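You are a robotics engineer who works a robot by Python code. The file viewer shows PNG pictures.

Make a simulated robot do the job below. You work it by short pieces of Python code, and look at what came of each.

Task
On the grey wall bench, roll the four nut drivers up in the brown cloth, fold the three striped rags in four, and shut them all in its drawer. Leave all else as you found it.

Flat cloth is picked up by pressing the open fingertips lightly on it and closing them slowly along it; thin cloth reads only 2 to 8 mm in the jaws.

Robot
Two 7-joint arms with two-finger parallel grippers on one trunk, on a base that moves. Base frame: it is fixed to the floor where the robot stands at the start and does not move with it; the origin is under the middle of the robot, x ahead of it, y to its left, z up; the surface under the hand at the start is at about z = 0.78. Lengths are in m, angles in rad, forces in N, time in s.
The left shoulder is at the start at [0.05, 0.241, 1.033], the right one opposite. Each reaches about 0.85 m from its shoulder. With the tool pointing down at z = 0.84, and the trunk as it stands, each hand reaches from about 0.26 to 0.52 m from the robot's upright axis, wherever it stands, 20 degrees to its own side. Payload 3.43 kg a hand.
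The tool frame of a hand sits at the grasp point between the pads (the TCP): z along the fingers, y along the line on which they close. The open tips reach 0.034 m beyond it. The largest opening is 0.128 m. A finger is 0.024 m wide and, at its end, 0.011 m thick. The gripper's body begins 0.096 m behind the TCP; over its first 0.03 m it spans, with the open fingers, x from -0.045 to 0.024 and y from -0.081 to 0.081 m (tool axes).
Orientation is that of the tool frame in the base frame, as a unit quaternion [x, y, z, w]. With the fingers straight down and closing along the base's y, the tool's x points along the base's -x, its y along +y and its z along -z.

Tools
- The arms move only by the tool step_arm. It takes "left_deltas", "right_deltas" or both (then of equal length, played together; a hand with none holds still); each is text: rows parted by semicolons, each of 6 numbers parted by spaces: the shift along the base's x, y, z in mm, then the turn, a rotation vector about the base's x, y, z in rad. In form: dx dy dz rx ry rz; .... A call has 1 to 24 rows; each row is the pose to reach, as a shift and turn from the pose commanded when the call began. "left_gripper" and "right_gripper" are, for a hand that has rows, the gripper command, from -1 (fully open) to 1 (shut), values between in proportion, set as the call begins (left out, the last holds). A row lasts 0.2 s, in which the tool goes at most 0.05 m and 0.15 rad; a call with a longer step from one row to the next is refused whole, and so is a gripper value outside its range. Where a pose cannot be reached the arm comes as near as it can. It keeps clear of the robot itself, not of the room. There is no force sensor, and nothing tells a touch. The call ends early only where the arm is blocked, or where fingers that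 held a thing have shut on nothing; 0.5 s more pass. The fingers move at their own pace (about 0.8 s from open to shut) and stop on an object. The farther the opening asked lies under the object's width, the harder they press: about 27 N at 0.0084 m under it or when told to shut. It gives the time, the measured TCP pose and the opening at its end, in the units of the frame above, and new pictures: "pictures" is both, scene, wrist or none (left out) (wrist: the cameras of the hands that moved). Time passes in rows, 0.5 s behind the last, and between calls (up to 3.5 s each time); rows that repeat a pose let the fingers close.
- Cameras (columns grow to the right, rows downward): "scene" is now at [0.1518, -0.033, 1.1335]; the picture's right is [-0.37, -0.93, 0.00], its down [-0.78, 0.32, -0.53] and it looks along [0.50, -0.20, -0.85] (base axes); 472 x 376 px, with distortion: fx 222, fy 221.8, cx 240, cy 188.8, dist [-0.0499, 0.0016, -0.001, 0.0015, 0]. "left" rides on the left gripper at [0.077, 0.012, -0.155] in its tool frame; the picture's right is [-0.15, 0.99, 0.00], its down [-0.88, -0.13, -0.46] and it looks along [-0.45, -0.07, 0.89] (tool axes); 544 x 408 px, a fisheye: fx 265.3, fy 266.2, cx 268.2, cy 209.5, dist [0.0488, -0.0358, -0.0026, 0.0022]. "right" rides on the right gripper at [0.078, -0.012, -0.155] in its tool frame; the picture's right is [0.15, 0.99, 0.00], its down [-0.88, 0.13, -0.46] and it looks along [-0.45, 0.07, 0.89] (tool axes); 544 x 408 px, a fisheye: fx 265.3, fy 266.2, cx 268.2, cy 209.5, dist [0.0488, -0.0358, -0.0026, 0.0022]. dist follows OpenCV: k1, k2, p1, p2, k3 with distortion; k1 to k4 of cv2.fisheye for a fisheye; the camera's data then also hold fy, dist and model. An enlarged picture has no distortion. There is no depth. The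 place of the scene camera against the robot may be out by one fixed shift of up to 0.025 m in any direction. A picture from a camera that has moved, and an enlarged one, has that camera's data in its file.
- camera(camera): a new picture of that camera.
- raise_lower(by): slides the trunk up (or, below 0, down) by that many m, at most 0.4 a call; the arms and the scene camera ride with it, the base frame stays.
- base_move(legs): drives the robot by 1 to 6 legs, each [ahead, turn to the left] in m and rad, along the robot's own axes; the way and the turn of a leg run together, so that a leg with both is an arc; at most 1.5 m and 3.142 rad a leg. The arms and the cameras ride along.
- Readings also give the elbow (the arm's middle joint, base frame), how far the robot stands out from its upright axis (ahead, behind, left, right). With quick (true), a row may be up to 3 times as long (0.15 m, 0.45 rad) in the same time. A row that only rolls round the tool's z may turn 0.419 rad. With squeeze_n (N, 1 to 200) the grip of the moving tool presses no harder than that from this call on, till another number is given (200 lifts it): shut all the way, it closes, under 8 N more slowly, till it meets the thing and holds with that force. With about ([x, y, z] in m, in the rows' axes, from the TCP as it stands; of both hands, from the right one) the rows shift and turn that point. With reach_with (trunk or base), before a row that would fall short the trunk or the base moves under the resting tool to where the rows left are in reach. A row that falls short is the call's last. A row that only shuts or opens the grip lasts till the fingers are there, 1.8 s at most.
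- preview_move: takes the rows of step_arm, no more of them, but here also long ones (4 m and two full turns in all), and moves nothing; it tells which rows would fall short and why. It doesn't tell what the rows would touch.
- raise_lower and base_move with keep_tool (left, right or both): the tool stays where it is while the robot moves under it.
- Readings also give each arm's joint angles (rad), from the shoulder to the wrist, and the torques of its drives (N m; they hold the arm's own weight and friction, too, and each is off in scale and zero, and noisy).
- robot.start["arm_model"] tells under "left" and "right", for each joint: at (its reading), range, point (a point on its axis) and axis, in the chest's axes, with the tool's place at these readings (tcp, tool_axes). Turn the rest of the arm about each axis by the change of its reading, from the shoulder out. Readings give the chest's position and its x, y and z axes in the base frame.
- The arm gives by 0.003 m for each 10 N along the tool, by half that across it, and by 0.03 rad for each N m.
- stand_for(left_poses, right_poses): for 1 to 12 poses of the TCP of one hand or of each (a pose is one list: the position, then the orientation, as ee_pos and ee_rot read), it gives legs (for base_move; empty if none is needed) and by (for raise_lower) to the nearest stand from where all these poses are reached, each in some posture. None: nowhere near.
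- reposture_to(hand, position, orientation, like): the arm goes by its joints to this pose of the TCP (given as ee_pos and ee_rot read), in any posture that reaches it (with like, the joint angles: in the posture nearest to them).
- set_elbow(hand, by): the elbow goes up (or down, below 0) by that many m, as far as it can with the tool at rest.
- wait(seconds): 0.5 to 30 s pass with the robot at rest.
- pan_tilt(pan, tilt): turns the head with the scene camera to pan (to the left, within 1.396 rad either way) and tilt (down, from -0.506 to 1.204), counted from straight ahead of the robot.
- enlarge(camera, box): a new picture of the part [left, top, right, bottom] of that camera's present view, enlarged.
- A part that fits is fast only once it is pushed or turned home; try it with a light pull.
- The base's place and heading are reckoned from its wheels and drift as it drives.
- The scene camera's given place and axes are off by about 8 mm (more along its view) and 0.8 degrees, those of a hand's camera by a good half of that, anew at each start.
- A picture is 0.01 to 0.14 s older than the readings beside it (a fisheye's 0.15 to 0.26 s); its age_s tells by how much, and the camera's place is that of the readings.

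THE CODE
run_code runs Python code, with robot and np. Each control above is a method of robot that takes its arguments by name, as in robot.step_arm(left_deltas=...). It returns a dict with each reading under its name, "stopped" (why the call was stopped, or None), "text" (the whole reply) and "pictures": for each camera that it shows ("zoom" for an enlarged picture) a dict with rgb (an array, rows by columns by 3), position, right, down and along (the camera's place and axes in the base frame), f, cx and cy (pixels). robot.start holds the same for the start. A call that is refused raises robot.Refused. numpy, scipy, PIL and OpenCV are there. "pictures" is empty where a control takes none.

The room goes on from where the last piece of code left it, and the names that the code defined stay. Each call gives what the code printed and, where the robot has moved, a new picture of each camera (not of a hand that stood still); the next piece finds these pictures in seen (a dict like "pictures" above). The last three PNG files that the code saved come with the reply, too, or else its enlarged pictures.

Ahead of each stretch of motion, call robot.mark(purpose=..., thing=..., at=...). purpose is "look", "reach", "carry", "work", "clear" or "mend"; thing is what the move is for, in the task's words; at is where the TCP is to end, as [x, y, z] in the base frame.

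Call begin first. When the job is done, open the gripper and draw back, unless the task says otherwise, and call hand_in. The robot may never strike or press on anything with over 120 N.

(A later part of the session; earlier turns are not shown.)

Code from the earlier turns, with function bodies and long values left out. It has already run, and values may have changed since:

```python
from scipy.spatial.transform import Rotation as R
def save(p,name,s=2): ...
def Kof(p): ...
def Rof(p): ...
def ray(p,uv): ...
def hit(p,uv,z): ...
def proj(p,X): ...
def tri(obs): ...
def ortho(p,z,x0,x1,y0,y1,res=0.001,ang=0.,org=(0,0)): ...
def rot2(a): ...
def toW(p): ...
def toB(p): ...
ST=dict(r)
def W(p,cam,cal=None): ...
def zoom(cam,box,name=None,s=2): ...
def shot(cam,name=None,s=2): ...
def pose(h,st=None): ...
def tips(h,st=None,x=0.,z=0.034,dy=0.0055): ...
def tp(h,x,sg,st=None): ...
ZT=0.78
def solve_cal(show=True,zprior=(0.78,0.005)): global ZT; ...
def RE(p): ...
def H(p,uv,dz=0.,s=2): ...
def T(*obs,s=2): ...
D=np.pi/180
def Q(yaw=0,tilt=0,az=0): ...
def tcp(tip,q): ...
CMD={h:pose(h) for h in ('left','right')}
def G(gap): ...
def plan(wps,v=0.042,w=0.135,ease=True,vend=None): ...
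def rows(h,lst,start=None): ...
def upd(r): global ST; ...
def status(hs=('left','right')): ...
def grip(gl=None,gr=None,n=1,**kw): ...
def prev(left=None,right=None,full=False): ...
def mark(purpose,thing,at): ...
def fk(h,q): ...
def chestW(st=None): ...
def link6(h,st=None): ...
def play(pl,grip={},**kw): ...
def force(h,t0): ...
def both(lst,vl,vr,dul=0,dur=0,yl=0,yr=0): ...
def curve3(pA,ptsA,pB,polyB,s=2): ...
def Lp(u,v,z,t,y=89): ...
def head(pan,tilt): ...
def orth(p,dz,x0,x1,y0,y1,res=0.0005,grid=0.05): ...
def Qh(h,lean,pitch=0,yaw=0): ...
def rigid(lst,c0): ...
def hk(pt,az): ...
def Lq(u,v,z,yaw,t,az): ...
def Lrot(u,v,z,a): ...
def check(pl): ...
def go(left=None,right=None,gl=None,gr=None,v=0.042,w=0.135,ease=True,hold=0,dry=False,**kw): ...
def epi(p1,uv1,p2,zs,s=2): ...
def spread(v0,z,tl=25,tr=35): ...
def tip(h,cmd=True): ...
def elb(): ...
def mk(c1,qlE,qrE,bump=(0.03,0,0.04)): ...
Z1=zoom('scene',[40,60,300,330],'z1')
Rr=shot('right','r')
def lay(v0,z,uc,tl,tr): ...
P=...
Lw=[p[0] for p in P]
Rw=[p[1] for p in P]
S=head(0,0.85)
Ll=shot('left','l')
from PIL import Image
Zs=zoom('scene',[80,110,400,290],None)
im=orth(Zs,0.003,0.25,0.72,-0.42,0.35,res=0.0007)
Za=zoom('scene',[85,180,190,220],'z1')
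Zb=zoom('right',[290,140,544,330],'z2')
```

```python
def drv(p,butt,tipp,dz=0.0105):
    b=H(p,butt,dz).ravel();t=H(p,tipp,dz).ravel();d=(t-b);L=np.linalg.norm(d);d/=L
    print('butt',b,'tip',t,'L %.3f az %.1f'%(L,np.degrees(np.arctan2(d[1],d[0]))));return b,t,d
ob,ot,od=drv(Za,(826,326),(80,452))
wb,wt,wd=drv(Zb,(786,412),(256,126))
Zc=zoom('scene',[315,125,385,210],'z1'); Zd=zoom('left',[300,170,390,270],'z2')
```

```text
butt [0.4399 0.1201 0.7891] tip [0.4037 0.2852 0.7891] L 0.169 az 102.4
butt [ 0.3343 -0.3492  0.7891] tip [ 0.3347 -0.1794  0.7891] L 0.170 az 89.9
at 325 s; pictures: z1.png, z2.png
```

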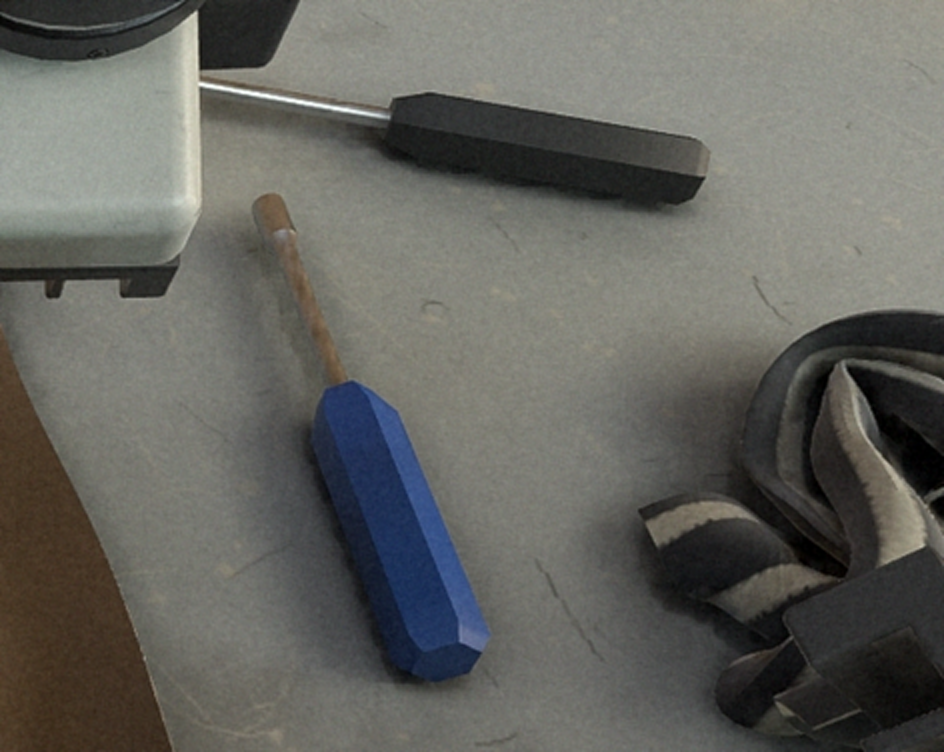

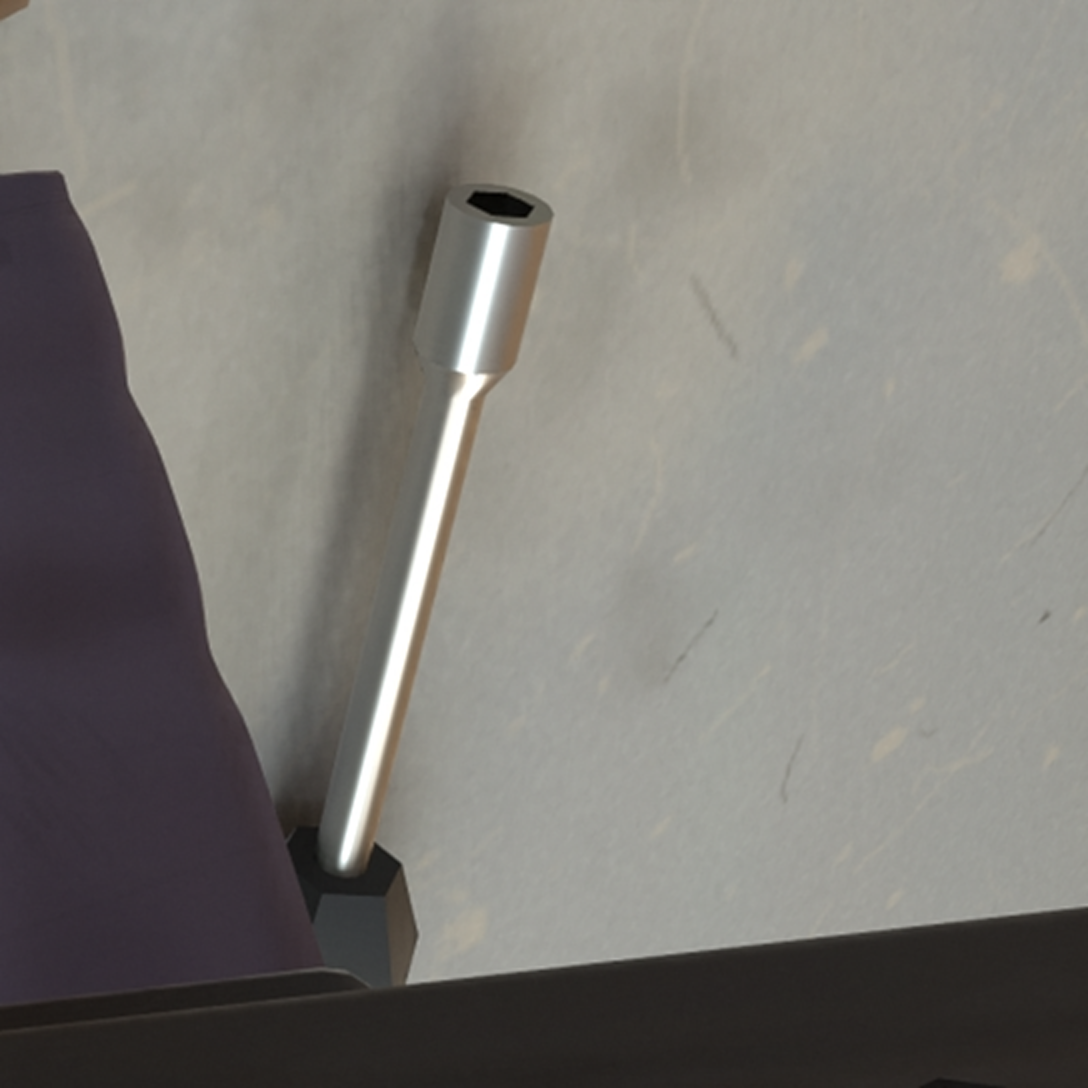

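```python
bb,bt,bd=drv(Zc,(446,660),(268,202))
kb=H(Zc,(700,172),0.0105).ravel(); kt=H(Zd,(500,205),0.0105).ravel(); kd=(kt-kb)/np.linalg.norm(kt-kb); print(kb,kt,np.linalg.norm(kt-kb),np.degrees(np.arctan2(kd[1],kd[0])))
og=ob+od*0.055; wg=wb+wd*0.055
mark('clear','brown cloth',CMD['right'][0]+np.array([0,-0.025,0.03]))
Lw=[Lq(0.572,-0.152,0.05,265,30,-20),Lq(0.50,0.0,0.09,272,15,-20),Lq(og[0],og[1],0.06,282.4,0,0)]
Rw=[Lq(0.306,-0.186,0.045,-172,42,90),Lq(0.32,-0.245,0.075,-135,20,90),Lq(wg[0],wg[1],0.06,-90,0,0)]
go(left=Lw,right=Rw,dry=True)
grip(gl=0.03,gr=0.016)
go(left=Lw[:1],right=Rw[:1],v=0.025)
mark('reach','white and orange nut drivers',Rw[-1][0])
go(left=Lw[1:],right=Rw[1:],gl=0.04,gr=0.04)
status();elb()
Zs=zoom('scene',[80,110,400,290],None)
im=orth(Zs,0.003,0.25,0.72,-0.42,0.35,res=0.0007);Image.fromarray(im).save('o.png')
```

```text
butt [ 0.4239 -0.2346  0.7891] tip [ 0.5933 -0.237   0.7891] L 0.169 az -0.8
[ 0.6062 -0.3686  0.7891] [ 0.6555 -0.2088  0.7891] 0.16723370695007148 72.84715617283882
14 rows: every row is in reach
left pos [0.4279 0.1739 0.8721] err mm [-0.2  0.1 -0.5] rot err 0.002 gap 0.04 q [1.665, 0.693, -1.454, 1.761, -1.466, 1.728, 2.866]
right pos [ 0.334  -0.2943  0.8726] err mm [-0.5 -0.   0. ] rot err 0.002 gap 0.0396 q [2.157, 1.19, -1.969, 2.147, -1.312, 1.587, -0.653]
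t 329.8 chest z 1.0324
elbows [0.2702 0.4262 1.058 ] [ 0.1358 -0.5204  1.099 ]
at 330 s; pictures: scene, right, left, o.png
```

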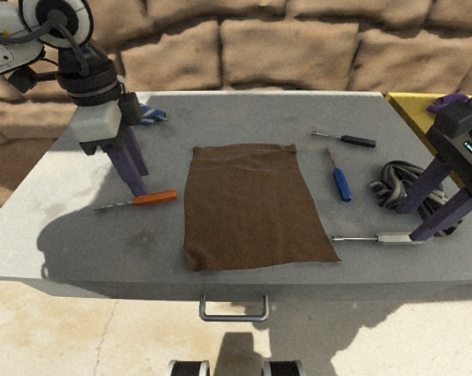

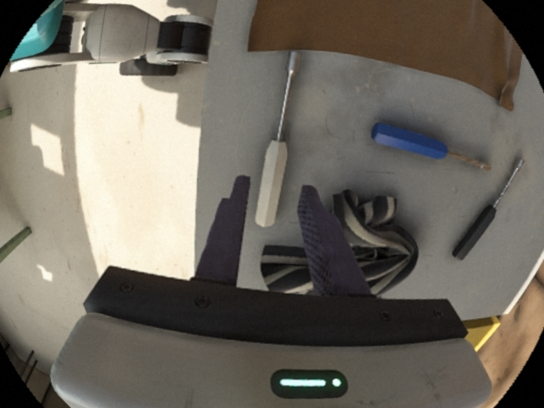

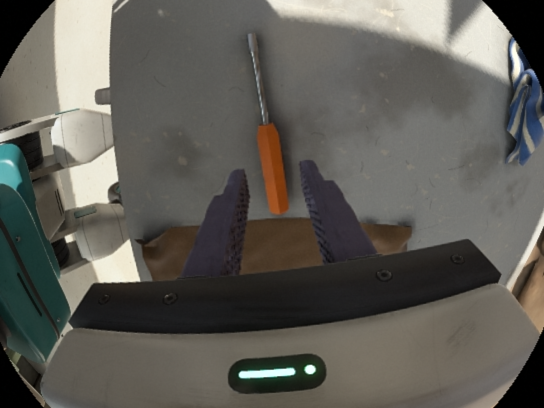

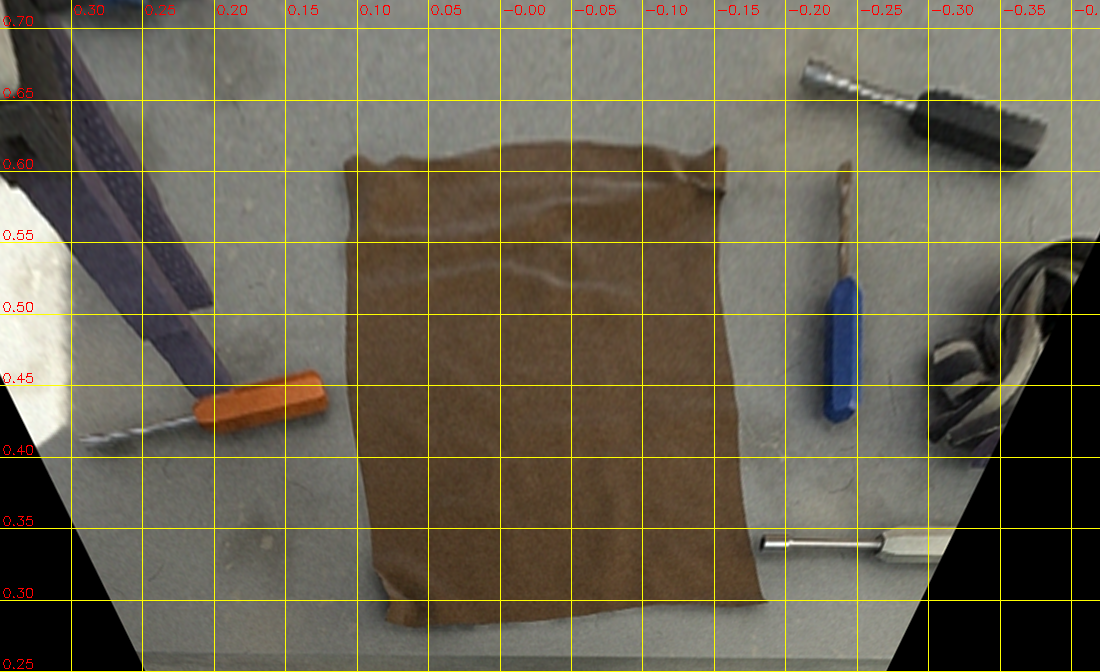

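```python
AZ=94.5; dd=np.array([np.cos(AZ*D),np.sin(AZ*D)])
def slot(i,side):
    u=0.355+0.027*i; c=np.array([u,-0.036+(u-0.395)*0.09]); return c+side*0.034*dd
go(left=[Lq(og[0],og[1],0.004,282.4,0,0)],right=[Lq(wg[0],wg[1],0.004,-90,0,0)],v=0.03)
grip(gl=0.0,gr=0.0)
print(ST['left_finger_gap'],ST['right_finger_gap'])
s0=slot(0,-1); s1=slot(1,1)
mark('carry','white nut driver onto the brown cloth',[s0[0],s0[1],ZT+0.04])
Lw=[Lq(og[0],og[1]+0.005,0.04,275,0,0),Lq(0.425,0.21,0.06,225,0,0),Lq(0.42,0.225,0.06,185,0,0),Lq(0.415,0.23,0.06,170,0,0)]
Rw=[Lq(wg[0],wg[1]+0.01,0.035,-90,0,0),Lq(0.345,-0.18,0.045,-88,0,0),Lq(s0[0],s0[1]-0.004,0.028,AZ-180,0,0),Lq(s0[0],s0[1],0.0062,AZ-180,0,0)]
go(left=Lw,right=Rw,v=[0.04,0.045,0.04,0.02],w=0.14)
status();elb()
```

```text
0.0216 0.0216
left pos [0.4152 0.2307 0.8723] err mm [ 0.2  0.7 -0.3] rot err 0.003 gap 0.0216 q [1.623, 0.857, -1.391, 1.838, -1.48, 1.773, 0.815]
right pos [ 0.3579 -0.0732  0.8185] err mm [ 0.3  0.3 -0.3] rot err 0.004 gap 0.0216 q [1.962, 0.445, -1.929, 1.95, -1.3, 1.279, -0.244]
t 335.4 chest z 1.0319
elbows [0.2378 0.4647 1.047 ] [ 0.2902 -0.3559  1.135 ]
at 335 s; pictures: scene, right, left
```

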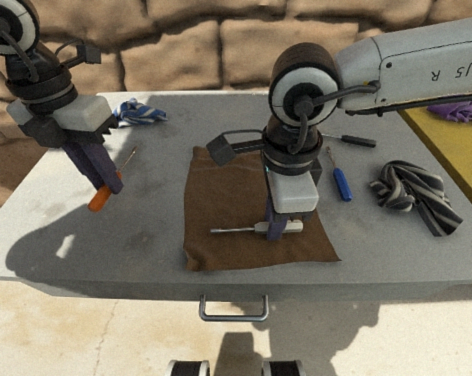

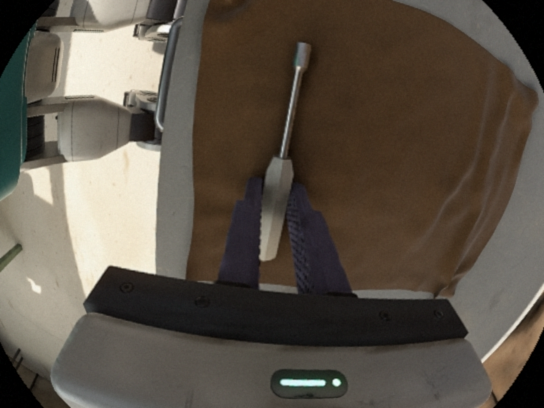

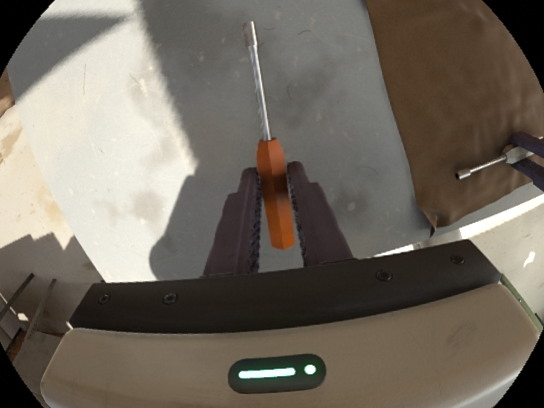

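```python
kg=kb+kd*0.055; print(kg)
Lw=[Lq(0.41,0.21,0.06,158,0,0),Lq(0.395,0.12,0.055,122,0,0),Lq(s1[0],s1[1],0.03,AZ,0,0)]
Rw=[Lq(s0[0],s0[1]-0.005,0.045,AZ-180,0,0),Lq(0.49,-0.21,0.08,-97,7,-17),Lq(kg[0]-0.012,kg[1]+0.004,0.055,-107,14,-17)]
go(left=Lw,right=Rw,dry=True)
prev(right=[Rw[-1],Lq(kg[0],kg[1],0.007,-107,14,-17)])
grip(gr=0.029)
go(left=Lw[:1],right=Rw[:1],v=0.035,ease=False)
mark('carry','orange nut driver onto the brown cloth',[s1[0],s1[1],ZT+0.04])
go(left=Lw[1:],right=Rw[1:],gr=0.04)
status();elb()
Z1=zoom('scene',[180,200,330,280],'z1');Z2=zoom('right',[200,60,340,260],'z2')
```

```text
[ 0.6224 -0.316   0.7891]
12 rows: every row is in reach
every row is in reach
left pos [ 0.3791 -0.0029  0.8427] err mm [-0.2  0.3  0.1] rot err 0.006 gap 0.0212 q [1.592, 0.22, -1.447, 1.682, -1.538, 1.691, -0.023]
right pos [ 0.6026 -0.3104  0.8662] err mm [ 0.  -0.7 -0.4] rot err 0.003 gap 0.0396 q [1.906, 0.635, -1.979, 1.152, -1.41, 1.321, -0.796]
t 339.5 chest z 1.0319
elbows [0.3276 0.292  1.041 ] [ 0.2697 -0.4079  1.11  ]
at 339 s; pictures: scene, right, left, z1.png, z2.png
```

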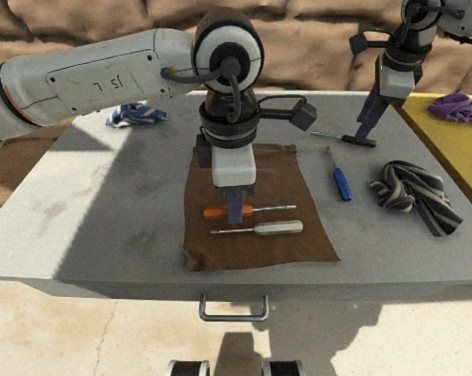

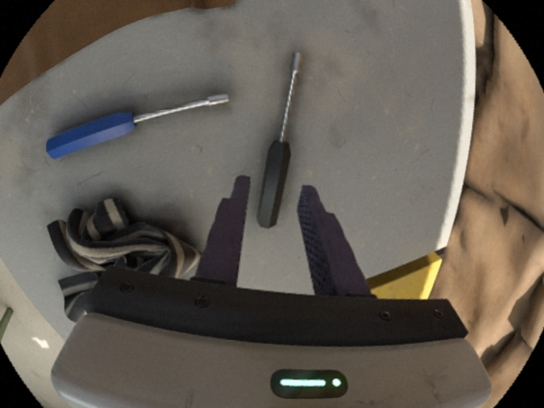

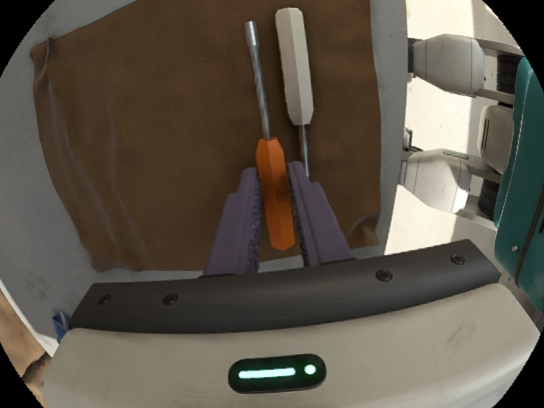

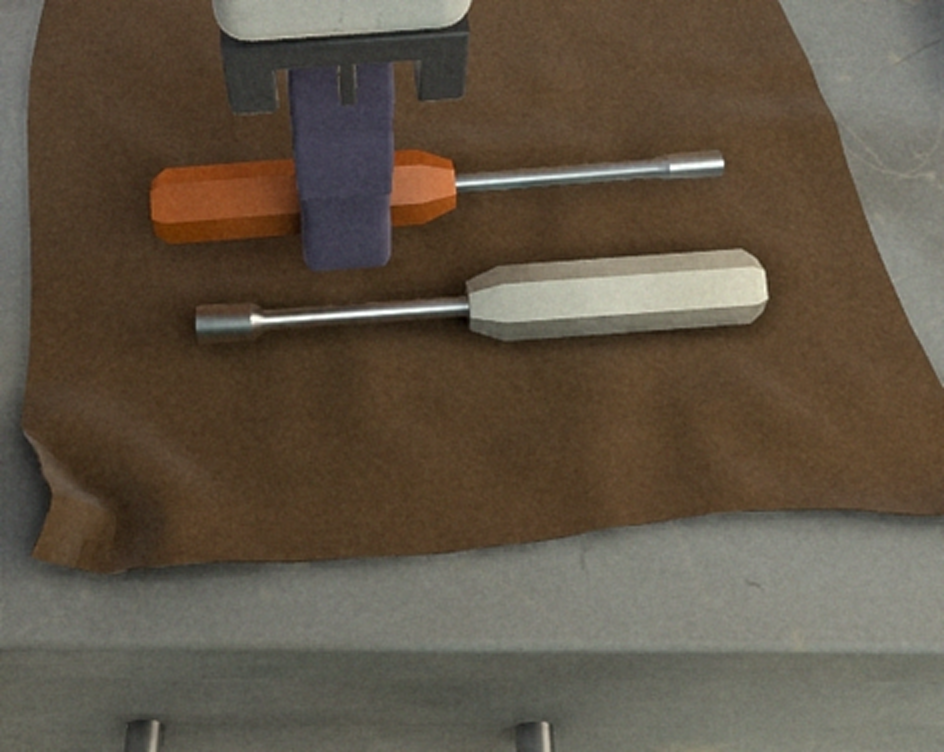

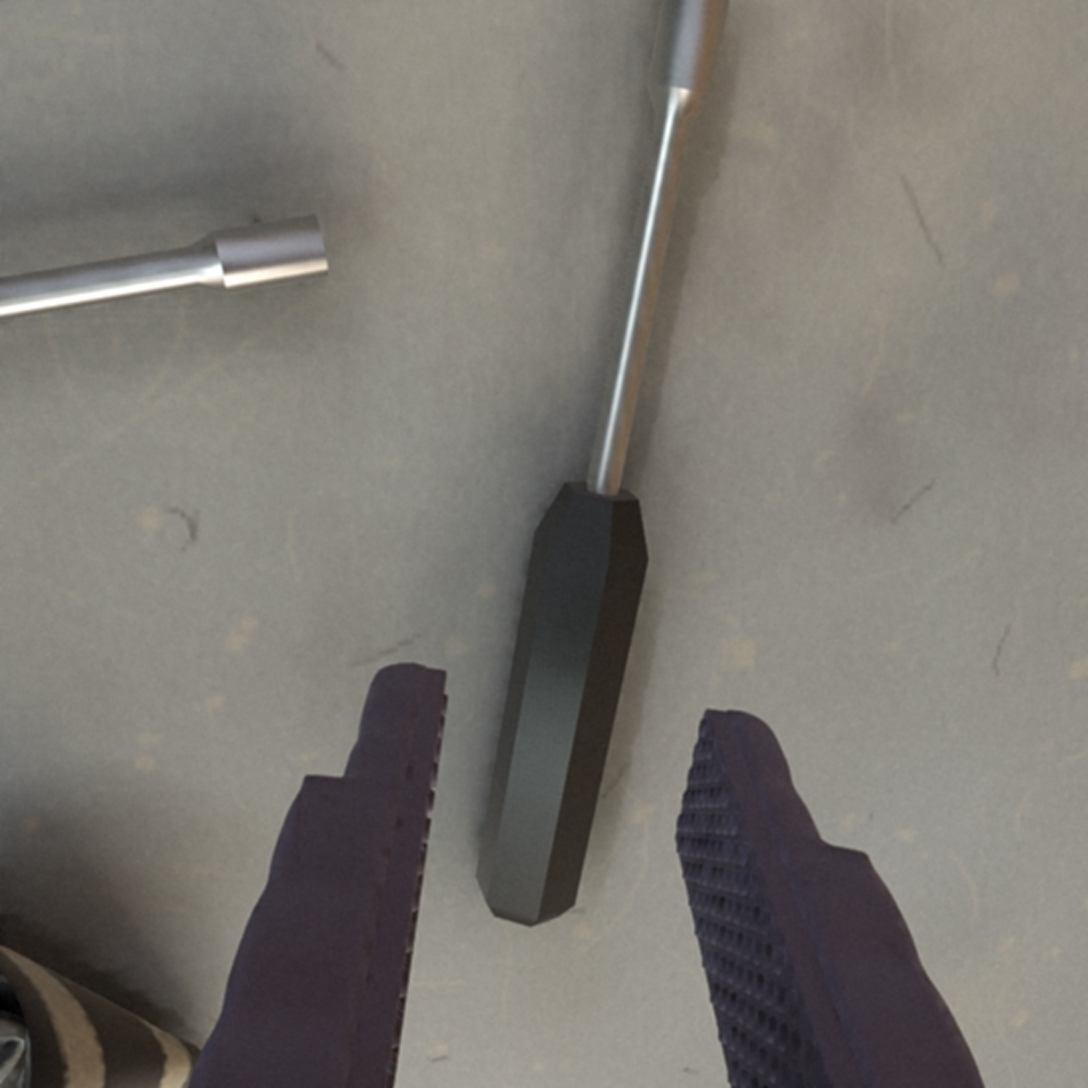

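```python
wb2,wt2,wd2=drv(Z1,(766,286),(197,324),0.0125)
print('white u at the finger',wb2[0]+(wt2[0]-wb2[0])*(s1[1]-wb2[1])/(wt2[1]-wb2[1]),s1)
k1=H(Z2,(522,905),0.0105).ravel();k2=H(Z2,(680,95),0.0105).ravel();kd=(k2-k1)/np.linalg.norm(k2-k1);kg=k1+kd*0.055;print(k1,k2,kg,np.degrees(np.arctan2(kd[1],kd[0])))
for t in (4,7,10): prev(right=[Lq(kg[0],kg[1],0.005,-107,t,-17)])
```

```text
butt [ 0.3613 -0.1285  0.7911] tip [0.3494 0.0401 0.7911] L 0.169 az 94.0
white u at the finger 0.35246647614438814 [ 0.3793 -0.0033]
[ 0.6078 -0.368   0.7891] [ 0.6544 -0.2253  0.7891] [ 0.6249 -0.3157  0.7891] 71.93990288039636
every row is in reach
every row is in reach
every row is in reach
at 339 s; pictures: scene
```

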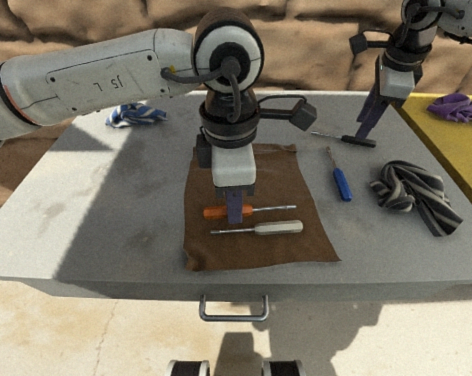

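```python
go(left=[Lq(s1[0]+0.0005,s1[1],0.0062,AZ,0,0)],right=[Lq(kg[0],kg[1],0.0045,-108,5,-18)],v=0.025,gr=0.036)
grip(gl=0.026,gr=0.0)
print(ST['left_finger_gap'],ST['right_finger_gap'])
s2=slot(2,-1)
mark('carry','black nut driver onto the brown cloth',[s2[0],s2[1],ZT+0.04])
Lw=[Lq(s1[0],s1[1],0.045,AZ,0,0),Lq(0.37,0.12,0.07,60,0,0),Lq(0.35,0.22,0.07,25,0,0)]
Rw=[Lq(kg[0]-0.005,kg[1],0.04,-108,5,-18),Lq(0.53,-0.22,0.06,-97,2,-18),Lq(s2[0]+0.002,s2[1],0.03,AZ-180,0,0)]
go(left=Lw,right=Rw,v=[0.035,0.045,0.04])
status();elb()
Z1=zoom('scene',[180,200,330,280],'z1')
```

```text
0.0263 0.0212
left pos [0.3499 0.22   0.8827] err mm [-0.1 -0.   0.1] rot err 0.004 gap 0.0263 q [1.616, 0.935, -1.319, 2.089, -1.401, 1.806, -1.532]
right pos [ 0.4138 -0.0683  0.8424] err mm [ 0.1  0.3 -0.2] rot err 0.002 gap 0.0212 q [1.941, 0.393, -1.881, 1.712, -1.253, 1.372, -0.417]
t 344.6 chest z 1.0316
elbows [0.2201 0.4811 1.045 ] [ 0.2975 -0.3398  1.132 ]
at 345 s; pictures: scene, right, left, z1.png
```

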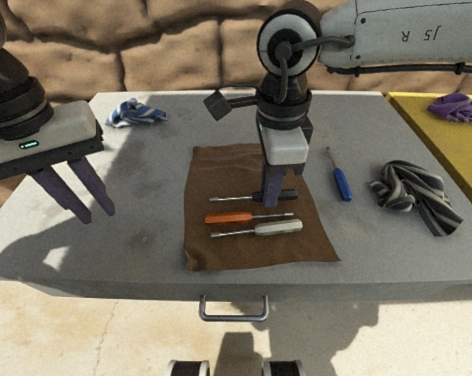

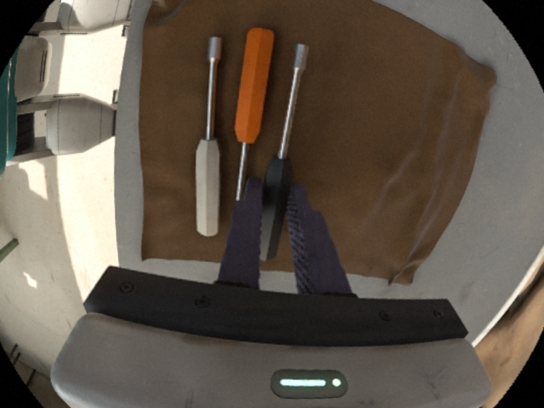

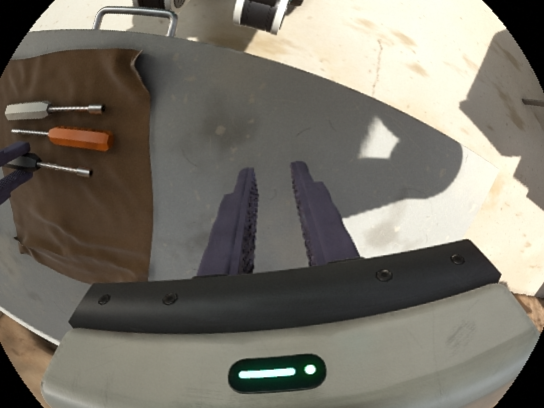

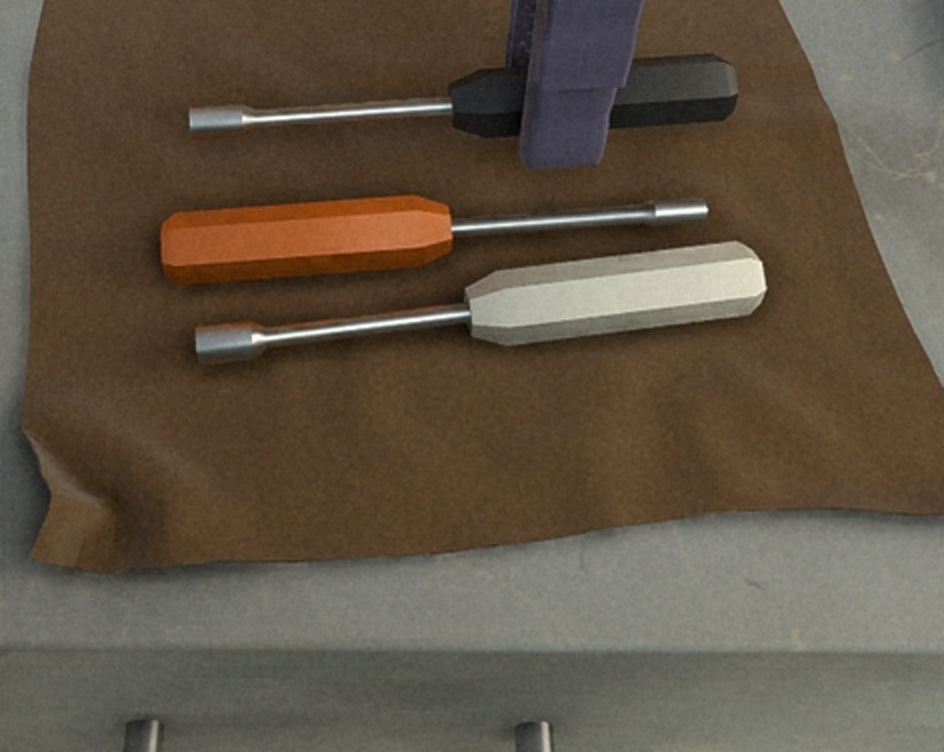

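```python
o2b,o2t,o2d=drv(Z1,(163,248),(708,209),0.0125)
uo=o2b[0]+(o2t[0]-o2b[0])*(s2[1]-o2b[1])/(o2t[1]-o2b[1]);print(uo,s2)
u2=uo+0.0285
go(right=[Lq(u2,s2[1],0.0066,AZ-180,0,0)],v=0.025)
grip(gr=0.026)
bg=bb+bd*0.055
mark('reach','blue nut driver',[bg[0],bg[1],ZT+0.04])
go(right=[Lq(u2,s2[1],0.04,AZ-180,0,0)],v=0.035,ease=False)
go(right=[Lq(0.45,-0.17,0.065,-40,0,0),Lq(bg[0],bg[1],0.045,-0.8,0,0),Lq(bg[0],bg[1],0.004,-0.8,0,0)],gr=0.038,v=[0.045,0.045,0.028],w=0.145)
grip(gr=0.0);print(ST['right_finger_gap'])
s3=slot(3,1)
mark('carry','blue nut driver onto the brown cloth',[s3[0],s3[1],ZT+0.04])
go(right=[Lq(bg[0],bg[1]+0.005,0.04,-5,0,0),Lq(0.465,-0.11,0.055,-50,0,0),Lq(s3[0]+0.006,s3[1],0.03,AZ-180,0,0)],v=[0.035,0.045,0.04],w=0.145)
status(['right']);elb()
Z1=zoom('scene',[180,185,330,275],'z1')
```

```text
butt [0.3754 0.0523 0.7911] tip [ 0.3886 -0.1157  0.7911] L 0.169 az -85.5
0.38491749546307863 [ 0.4117 -0.0686]
0.0216
right pos [0.4395 0.0017 0.8427] err mm [0.2 0.1 0.1] rot err 0.004 gap 0.0216 q [1.897, 0.155, -1.861, 1.438, -1.211, 1.391, -0.443]
t 353.5 chest z 1.0321
elbows [0.2201 0.4811 1.046 ] [ 0.3162 -0.268   1.126 ]
at 353 s; pictures: scene, right, z1.png
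```

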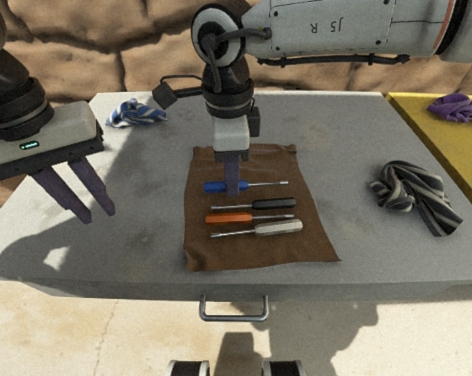

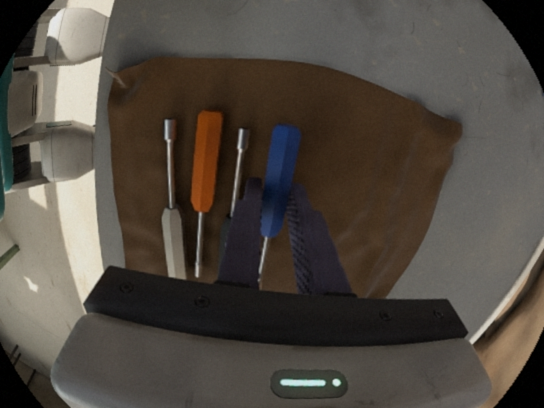

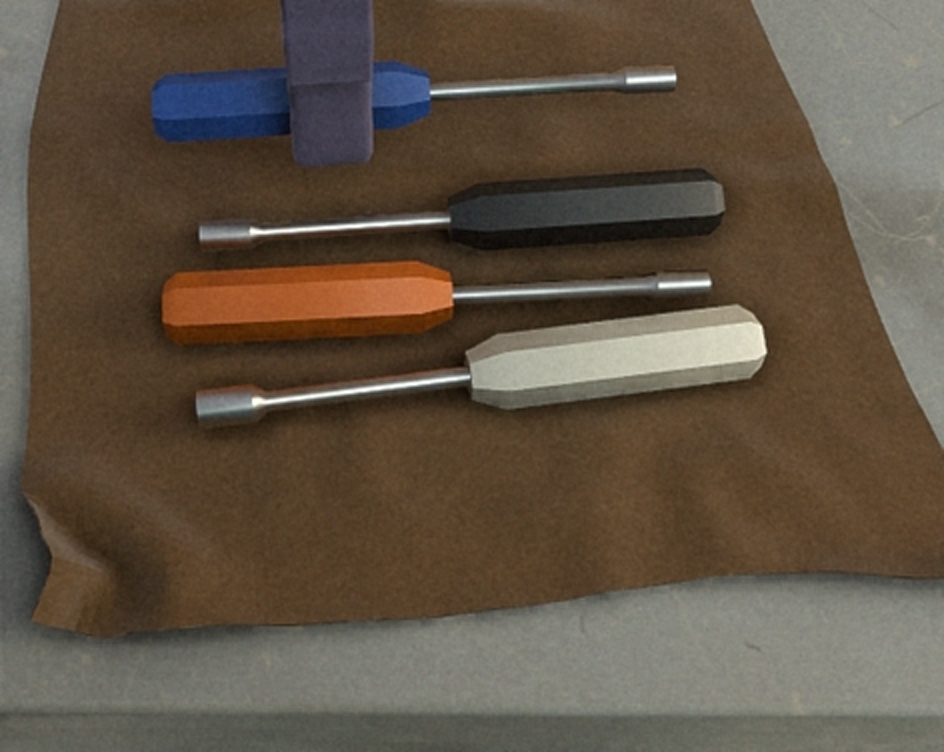

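```python
k3b,k3t,k3d=drv(Z1,(722,198),(199,237),0.0125)
uk=k3b[0]+(k3t[0]-k3b[0])*(s3[1]-k3b[1])/(k3t[1]-k3b[1]);print(uk,s3)
u3=uk+0.028
go(right=[Lq(u3,s3[1],0.0062,AZ-180,0,0)],v=0.025)
grip(gr=0.026)
mark('reach','near edge of the brown cloth',[0.308,-0.148,ZT+0.08])
go(right=[Lq(u3,s3[1],0.04,AZ-180,0,0)],v=0.035,ease=False)
go(right=[Lq(0.375,-0.11,0.06,-40,0,0),Lq(0.31,-0.148,0.045,3,0,0)],left=[Lq(0.335,0.18,0.065,17,0,0),Lq(0.30,0.06,0.045,3,0,0)],gl=0.04,gr=0.04,dry=True)
```

```text
butt [ 0.4177 -0.1247  0.7911] tip [0.4032 0.0438 0.7911] L 0.169 az 94.9
0.40682456010691637 [0.4333 0.0016]
13 rows: every row is in reach
at 355 s; pictures: scene, right
```

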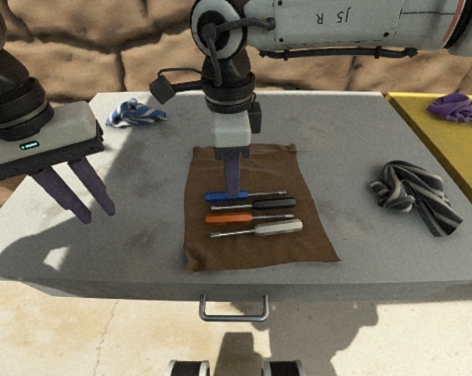

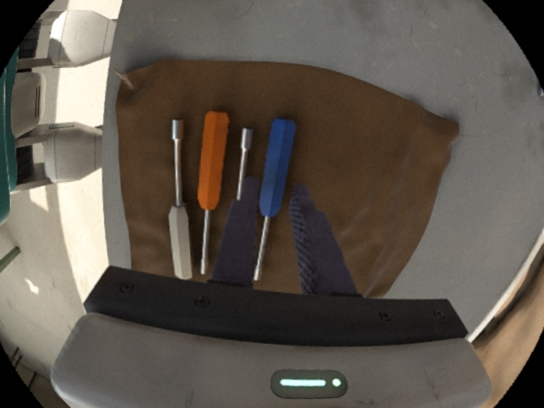

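```python
go(right=[Lq(0.375,-0.11,0.06,-40,0,0),Lq(0.31,-0.148,0.04,3,0,0)],left=[Lq(0.335,0.18,0.065,17,0,0),Lq(0.30,0.06,0.04,3,0,0)],gl=0.04,gr=0.04)
status();elb()
Zs=zoom('scene',[170,175,350,285],'z1');Zl=zoom('left',[190,80,350,240],'z2');Zr=zoom('right',[190,80,350,240],'z3')
```

```text
left pos [0.3001 0.0601 0.8519] err mm [ 0.1  0.1 -0.7] rot err 0.005 gap 0.0392 q [1.592, 0.44, -1.398, 2.103, -1.464, 1.716, -1.417]
right pos [ 0.3104 -0.1483  0.8526] err mm [ 0.4 -0.3  0. ] rot err 0.005 gap 0.0396 q [1.923, 0.775, -1.744, 2.22, -1.328, 1.478, -1.78]
t 358.5 chest z 1.0323
elbows [0.31   0.3572 1.042 ] [ 0.2437 -0.4415  1.11  ]
at 358 s; pictures: scene, right, left, z1.png, z2.png, z3.png
```

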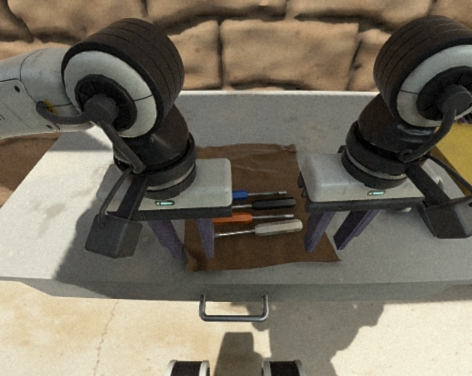

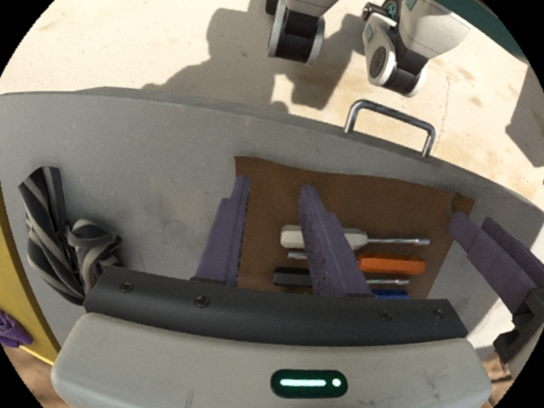

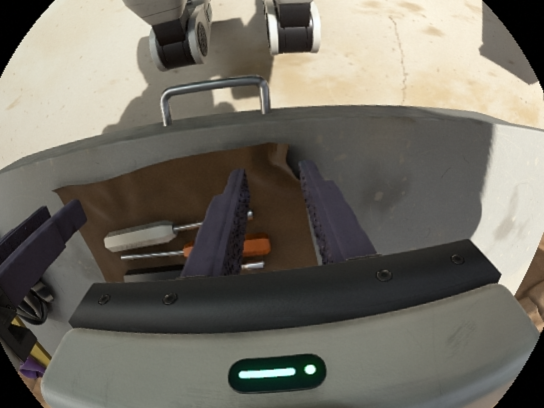

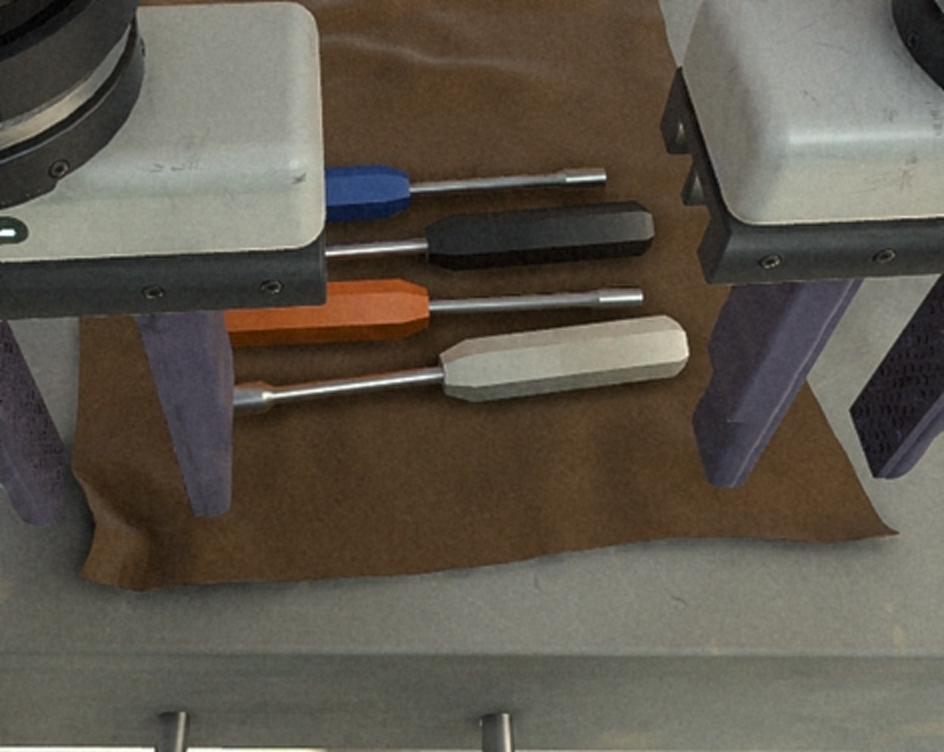

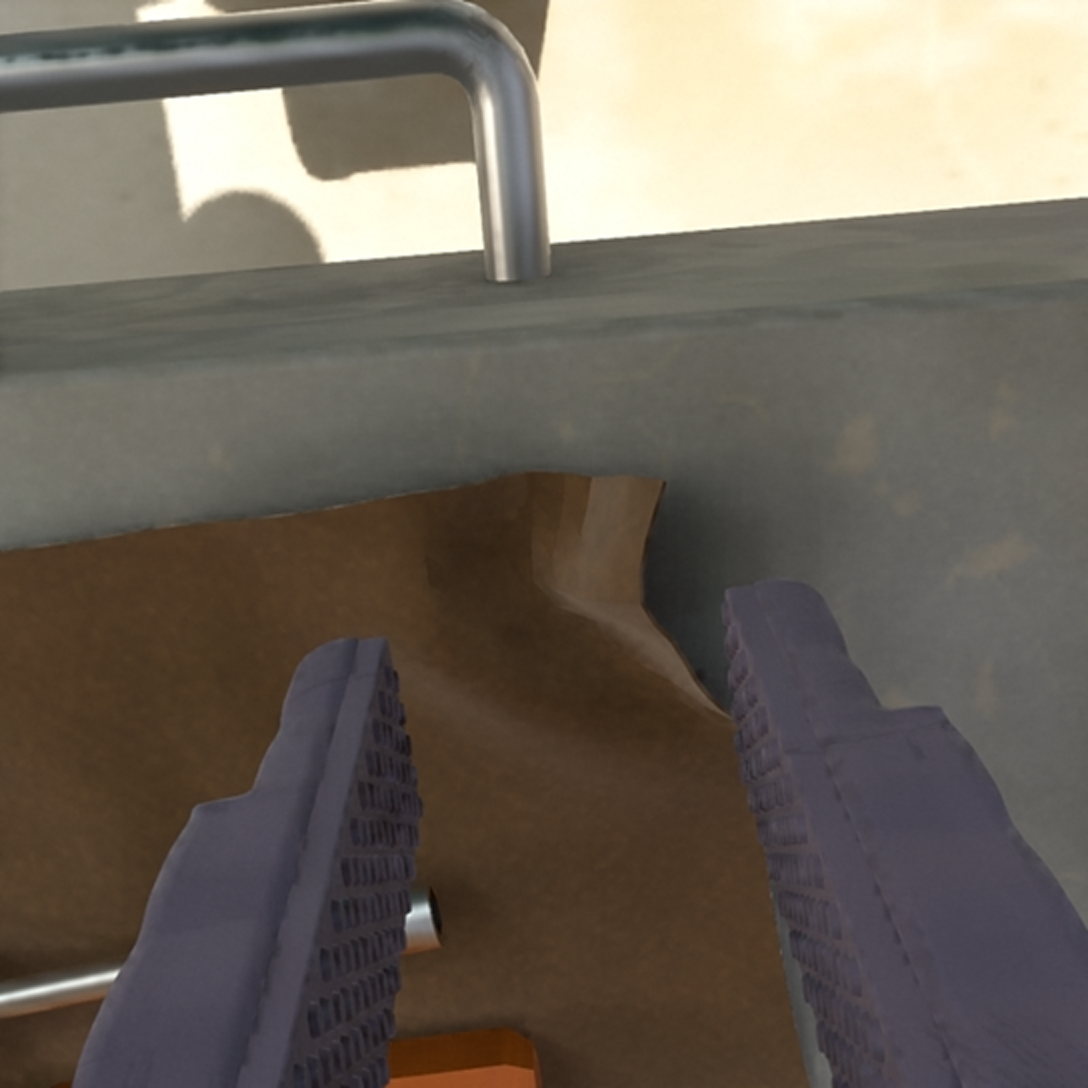

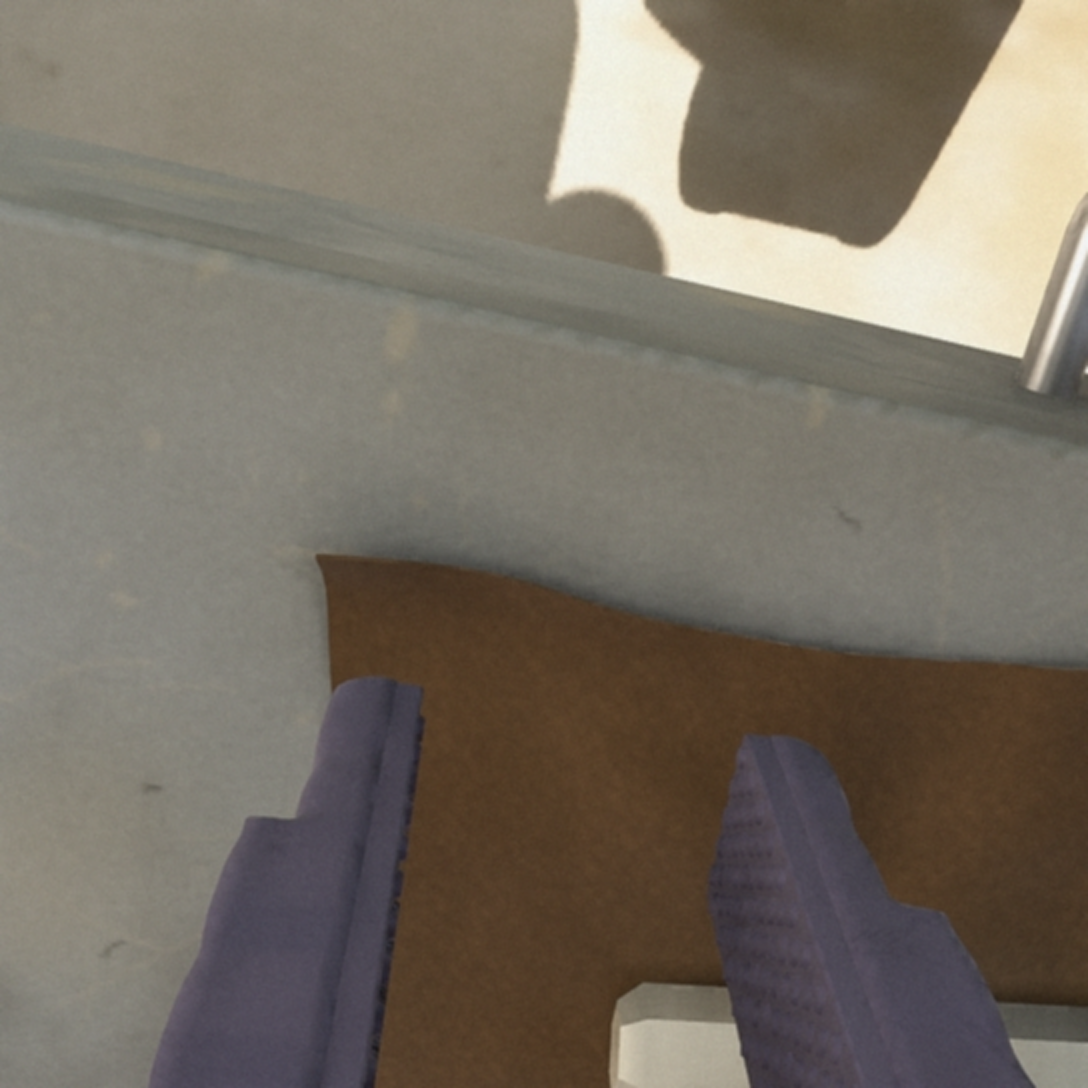

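```python
print('D',T((Zs,(80,576)),(Zl,(665,481))))
print('D2',T((Zs,(135,590)),(Zl,(532,472))))
print('D3',T((Zs,(96,522)),(Zl,(645,605))))
print('D4',T((Zs,(72,468)),(Zl,(730,718))))
print('B',T((Zs,(899,535)),(Zr,(316,554))))
for uv in((0,550),(250,517),(430,492)): print(H(Zl,uv,0.002))
for uv in((520,577),(760,641),(1080,668),(331,680)): print(H(Zr,uv,0.003))
print('white butt',H(Zr,(612,1030),0.0125),'tip',H(Zl,(435,915),0.0125),'orange butt',H(Zl,(538,1075),0.0125))
```

```text
D (array([0.2792, 0.0751, 0.7989]), [0.0007357490522304706, 0.0007357490522303844])
D2 (array([0.2773, 0.0586, 0.7935]), [0.0012305593679833083, 0.0012305593679834159])
D3 (array([0.2928, 0.071 , 0.8068]), [0.00043343674785317293, 0.000433436747853152])
D4 (array([0.308 , 0.0805, 0.811 ]), [0.00026623298418906687, 0.00026623298418891063])
B (array([ 0.297 , -0.1868,  0.7835]), [0.000399704398408053, 0.00039970439840804816])
[[ 0.2853 -0.0176  0.7806]]
[[0.284  0.0181 0.7806]]
[[0.2829 0.0435 0.7806]]
[[ 0.2954 -0.1577  0.7816]]
[[ 0.2976 -0.1213  0.7816]]
[[ 0.292  -0.0737  0.7816]]
[[ 0.3163 -0.1819  0.7816]]
white butt [[ 0.3616 -0.1291  0.7911]] tip [[0.3433 0.0373 0.7911]] orange butt [[0.3734 0.05   0.7911]]
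at 358 s; pictures: none, as the robot has not moved
```

```python
mark('work','brown cloth, near edge over the nut drivers',[0.30,0.066,ZT+0.035])
go(left=[Lq(0.293,0.066,0.0012,3,0,0)],right=[Lq(0.308,-0.152,0.001,3,0,0)],gl=0.044,gr=0.044,v=0.02)
status()
grip(gl=0,gr=0,squeeze_n=12)
print(ST['left_finger_gap'],ST['right_finger_gap'])
go(left=[Lq(0.300,0.066,0.02,3,0,0)],right=[Lq(0.315,-0.151,0.02,3,0,0)],gl=0,gr=0,squeeze_n=200,v=0.02)
status()
Zs=zoom('scene',[170,175,350,285],'z1')
```

```text
left pos [0.2927 0.0657 0.8155] err mm [-0.3 -0.3  1.7] rot err 0.009 gap 0.0443 q [1.524, 0.469, -1.459, 2.157, -1.562, 1.665, -1.403]
right pos [ 0.3079 -0.1519  0.8152] err mm [-0.1  0.1  1.6] rot err 0.006 gap 0.0446 q [1.845, 0.784, -1.796, 2.25, -1.443, 1.426, -1.758]
t 359.6 chest z 1.0326
0.0018 0.0029
left pos [0.3003 0.0638 0.8329] err mm [ 0.3 -2.2  0.3] rot err 0.010 gap 0.0018 q [1.553, 0.464, -1.424, 2.124, -1.513, 1.688, -1.428]
right pos [ 0.3149 -0.1488  0.8326] err mm [-0.1  2.2  0. ] rot err 0.010 gap 0.0022 q [1.888, 0.775, -1.782, 2.215, -1.381, 1.438, -1.792]
t 363.5 chest z 1.032
at 363 s; pictures: scene, right, left, z1.png
```

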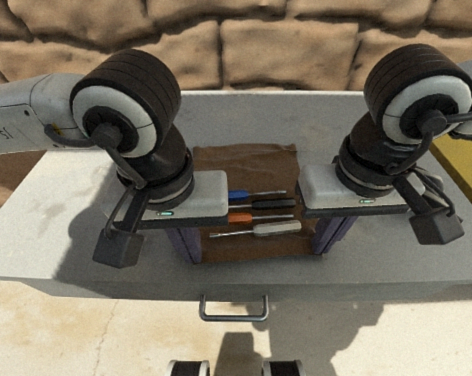

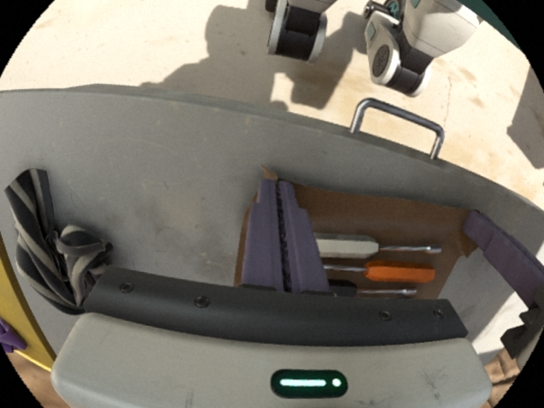

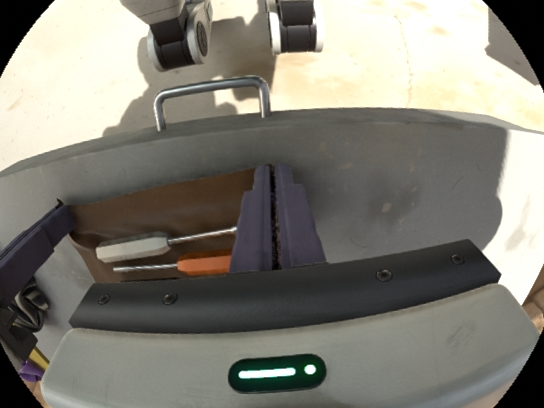

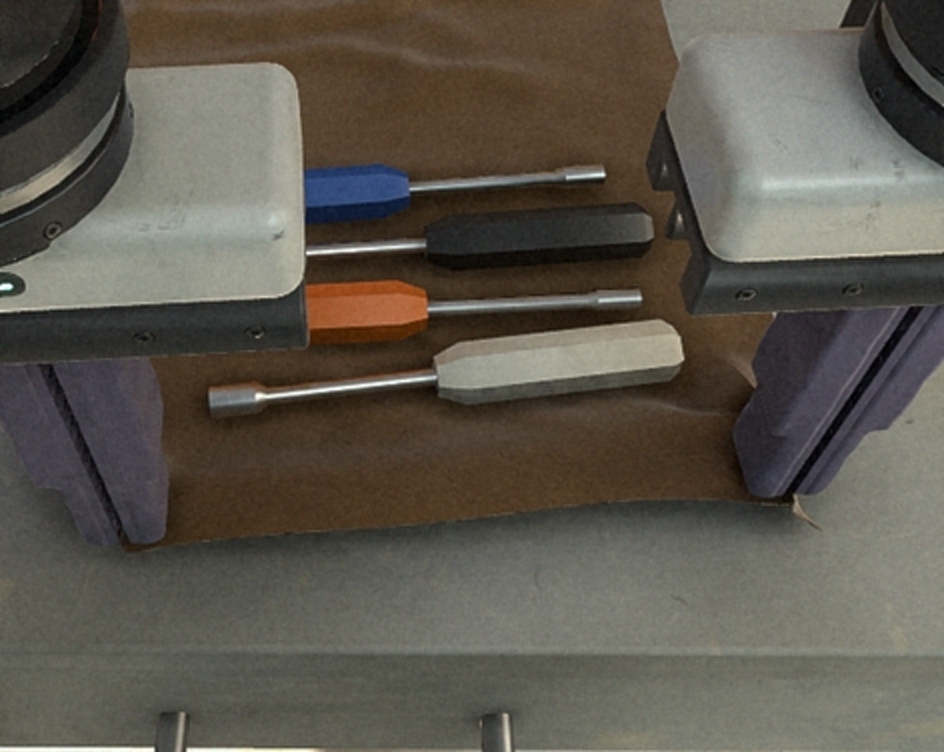

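```python
def edge(lst,hw=0.1055,vc0=-0.0425,u0=0.3075,sk=0.0075,yaw=3,sl=0.075):
    L=[];Rr=[]
    for u,z,t in lst:
        vc=vc0+(u-u0)*sl
        q=R.from_euler('z',yaw*D)*Q(0,t,0)
        L.append((tcp([u-sk,vc+hw,ZT+z],q),q));Rr.append((tcp([u+sk,vc-hw,ZT+z],q),q))
    return dict(left=L,right=Rr)
pth=edge([(0.338,0.05,-3),(0.385,0.062,-12),(0.418,0.054,-20),(0.436,0.042,-26),(0.444,0.034,-30)])
go(**pth,dry=True)
go(**pth,v=0.016)
status();elb()
Zs=zoom('scene',[170,160,350,270],'z1');Zl=zoom('left',[90,100,330,290],'z2');Zr=zoom('right',[220,100,460,290],'z3')
```

```text
6 rows: every row is in reach
left pos [0.4531 0.0734 0.8417] err mm [-0.4 -0.7 -0.3] rot err 0.005 gap 0.0018 q [1.614, 0.126, -1.613, 0.843, -1.133, 1.936, -2.3]
right pos [ 0.4685 -0.136   0.8417] err mm [ 0.1  0.9 -0.3] rot err 0.006 gap 0.0022 q [1.676, 0.202, -1.775, 0.812, -1.084, 1.957, -2.555]
t 366.6 chest z 1.0317
elbows [0.3305 0.2617 1.045 ] [ 0.3274 -0.2817  1.06  ]
at 367 s; pictures: scene, right, left, z1.png, z2.png, z3.png
```

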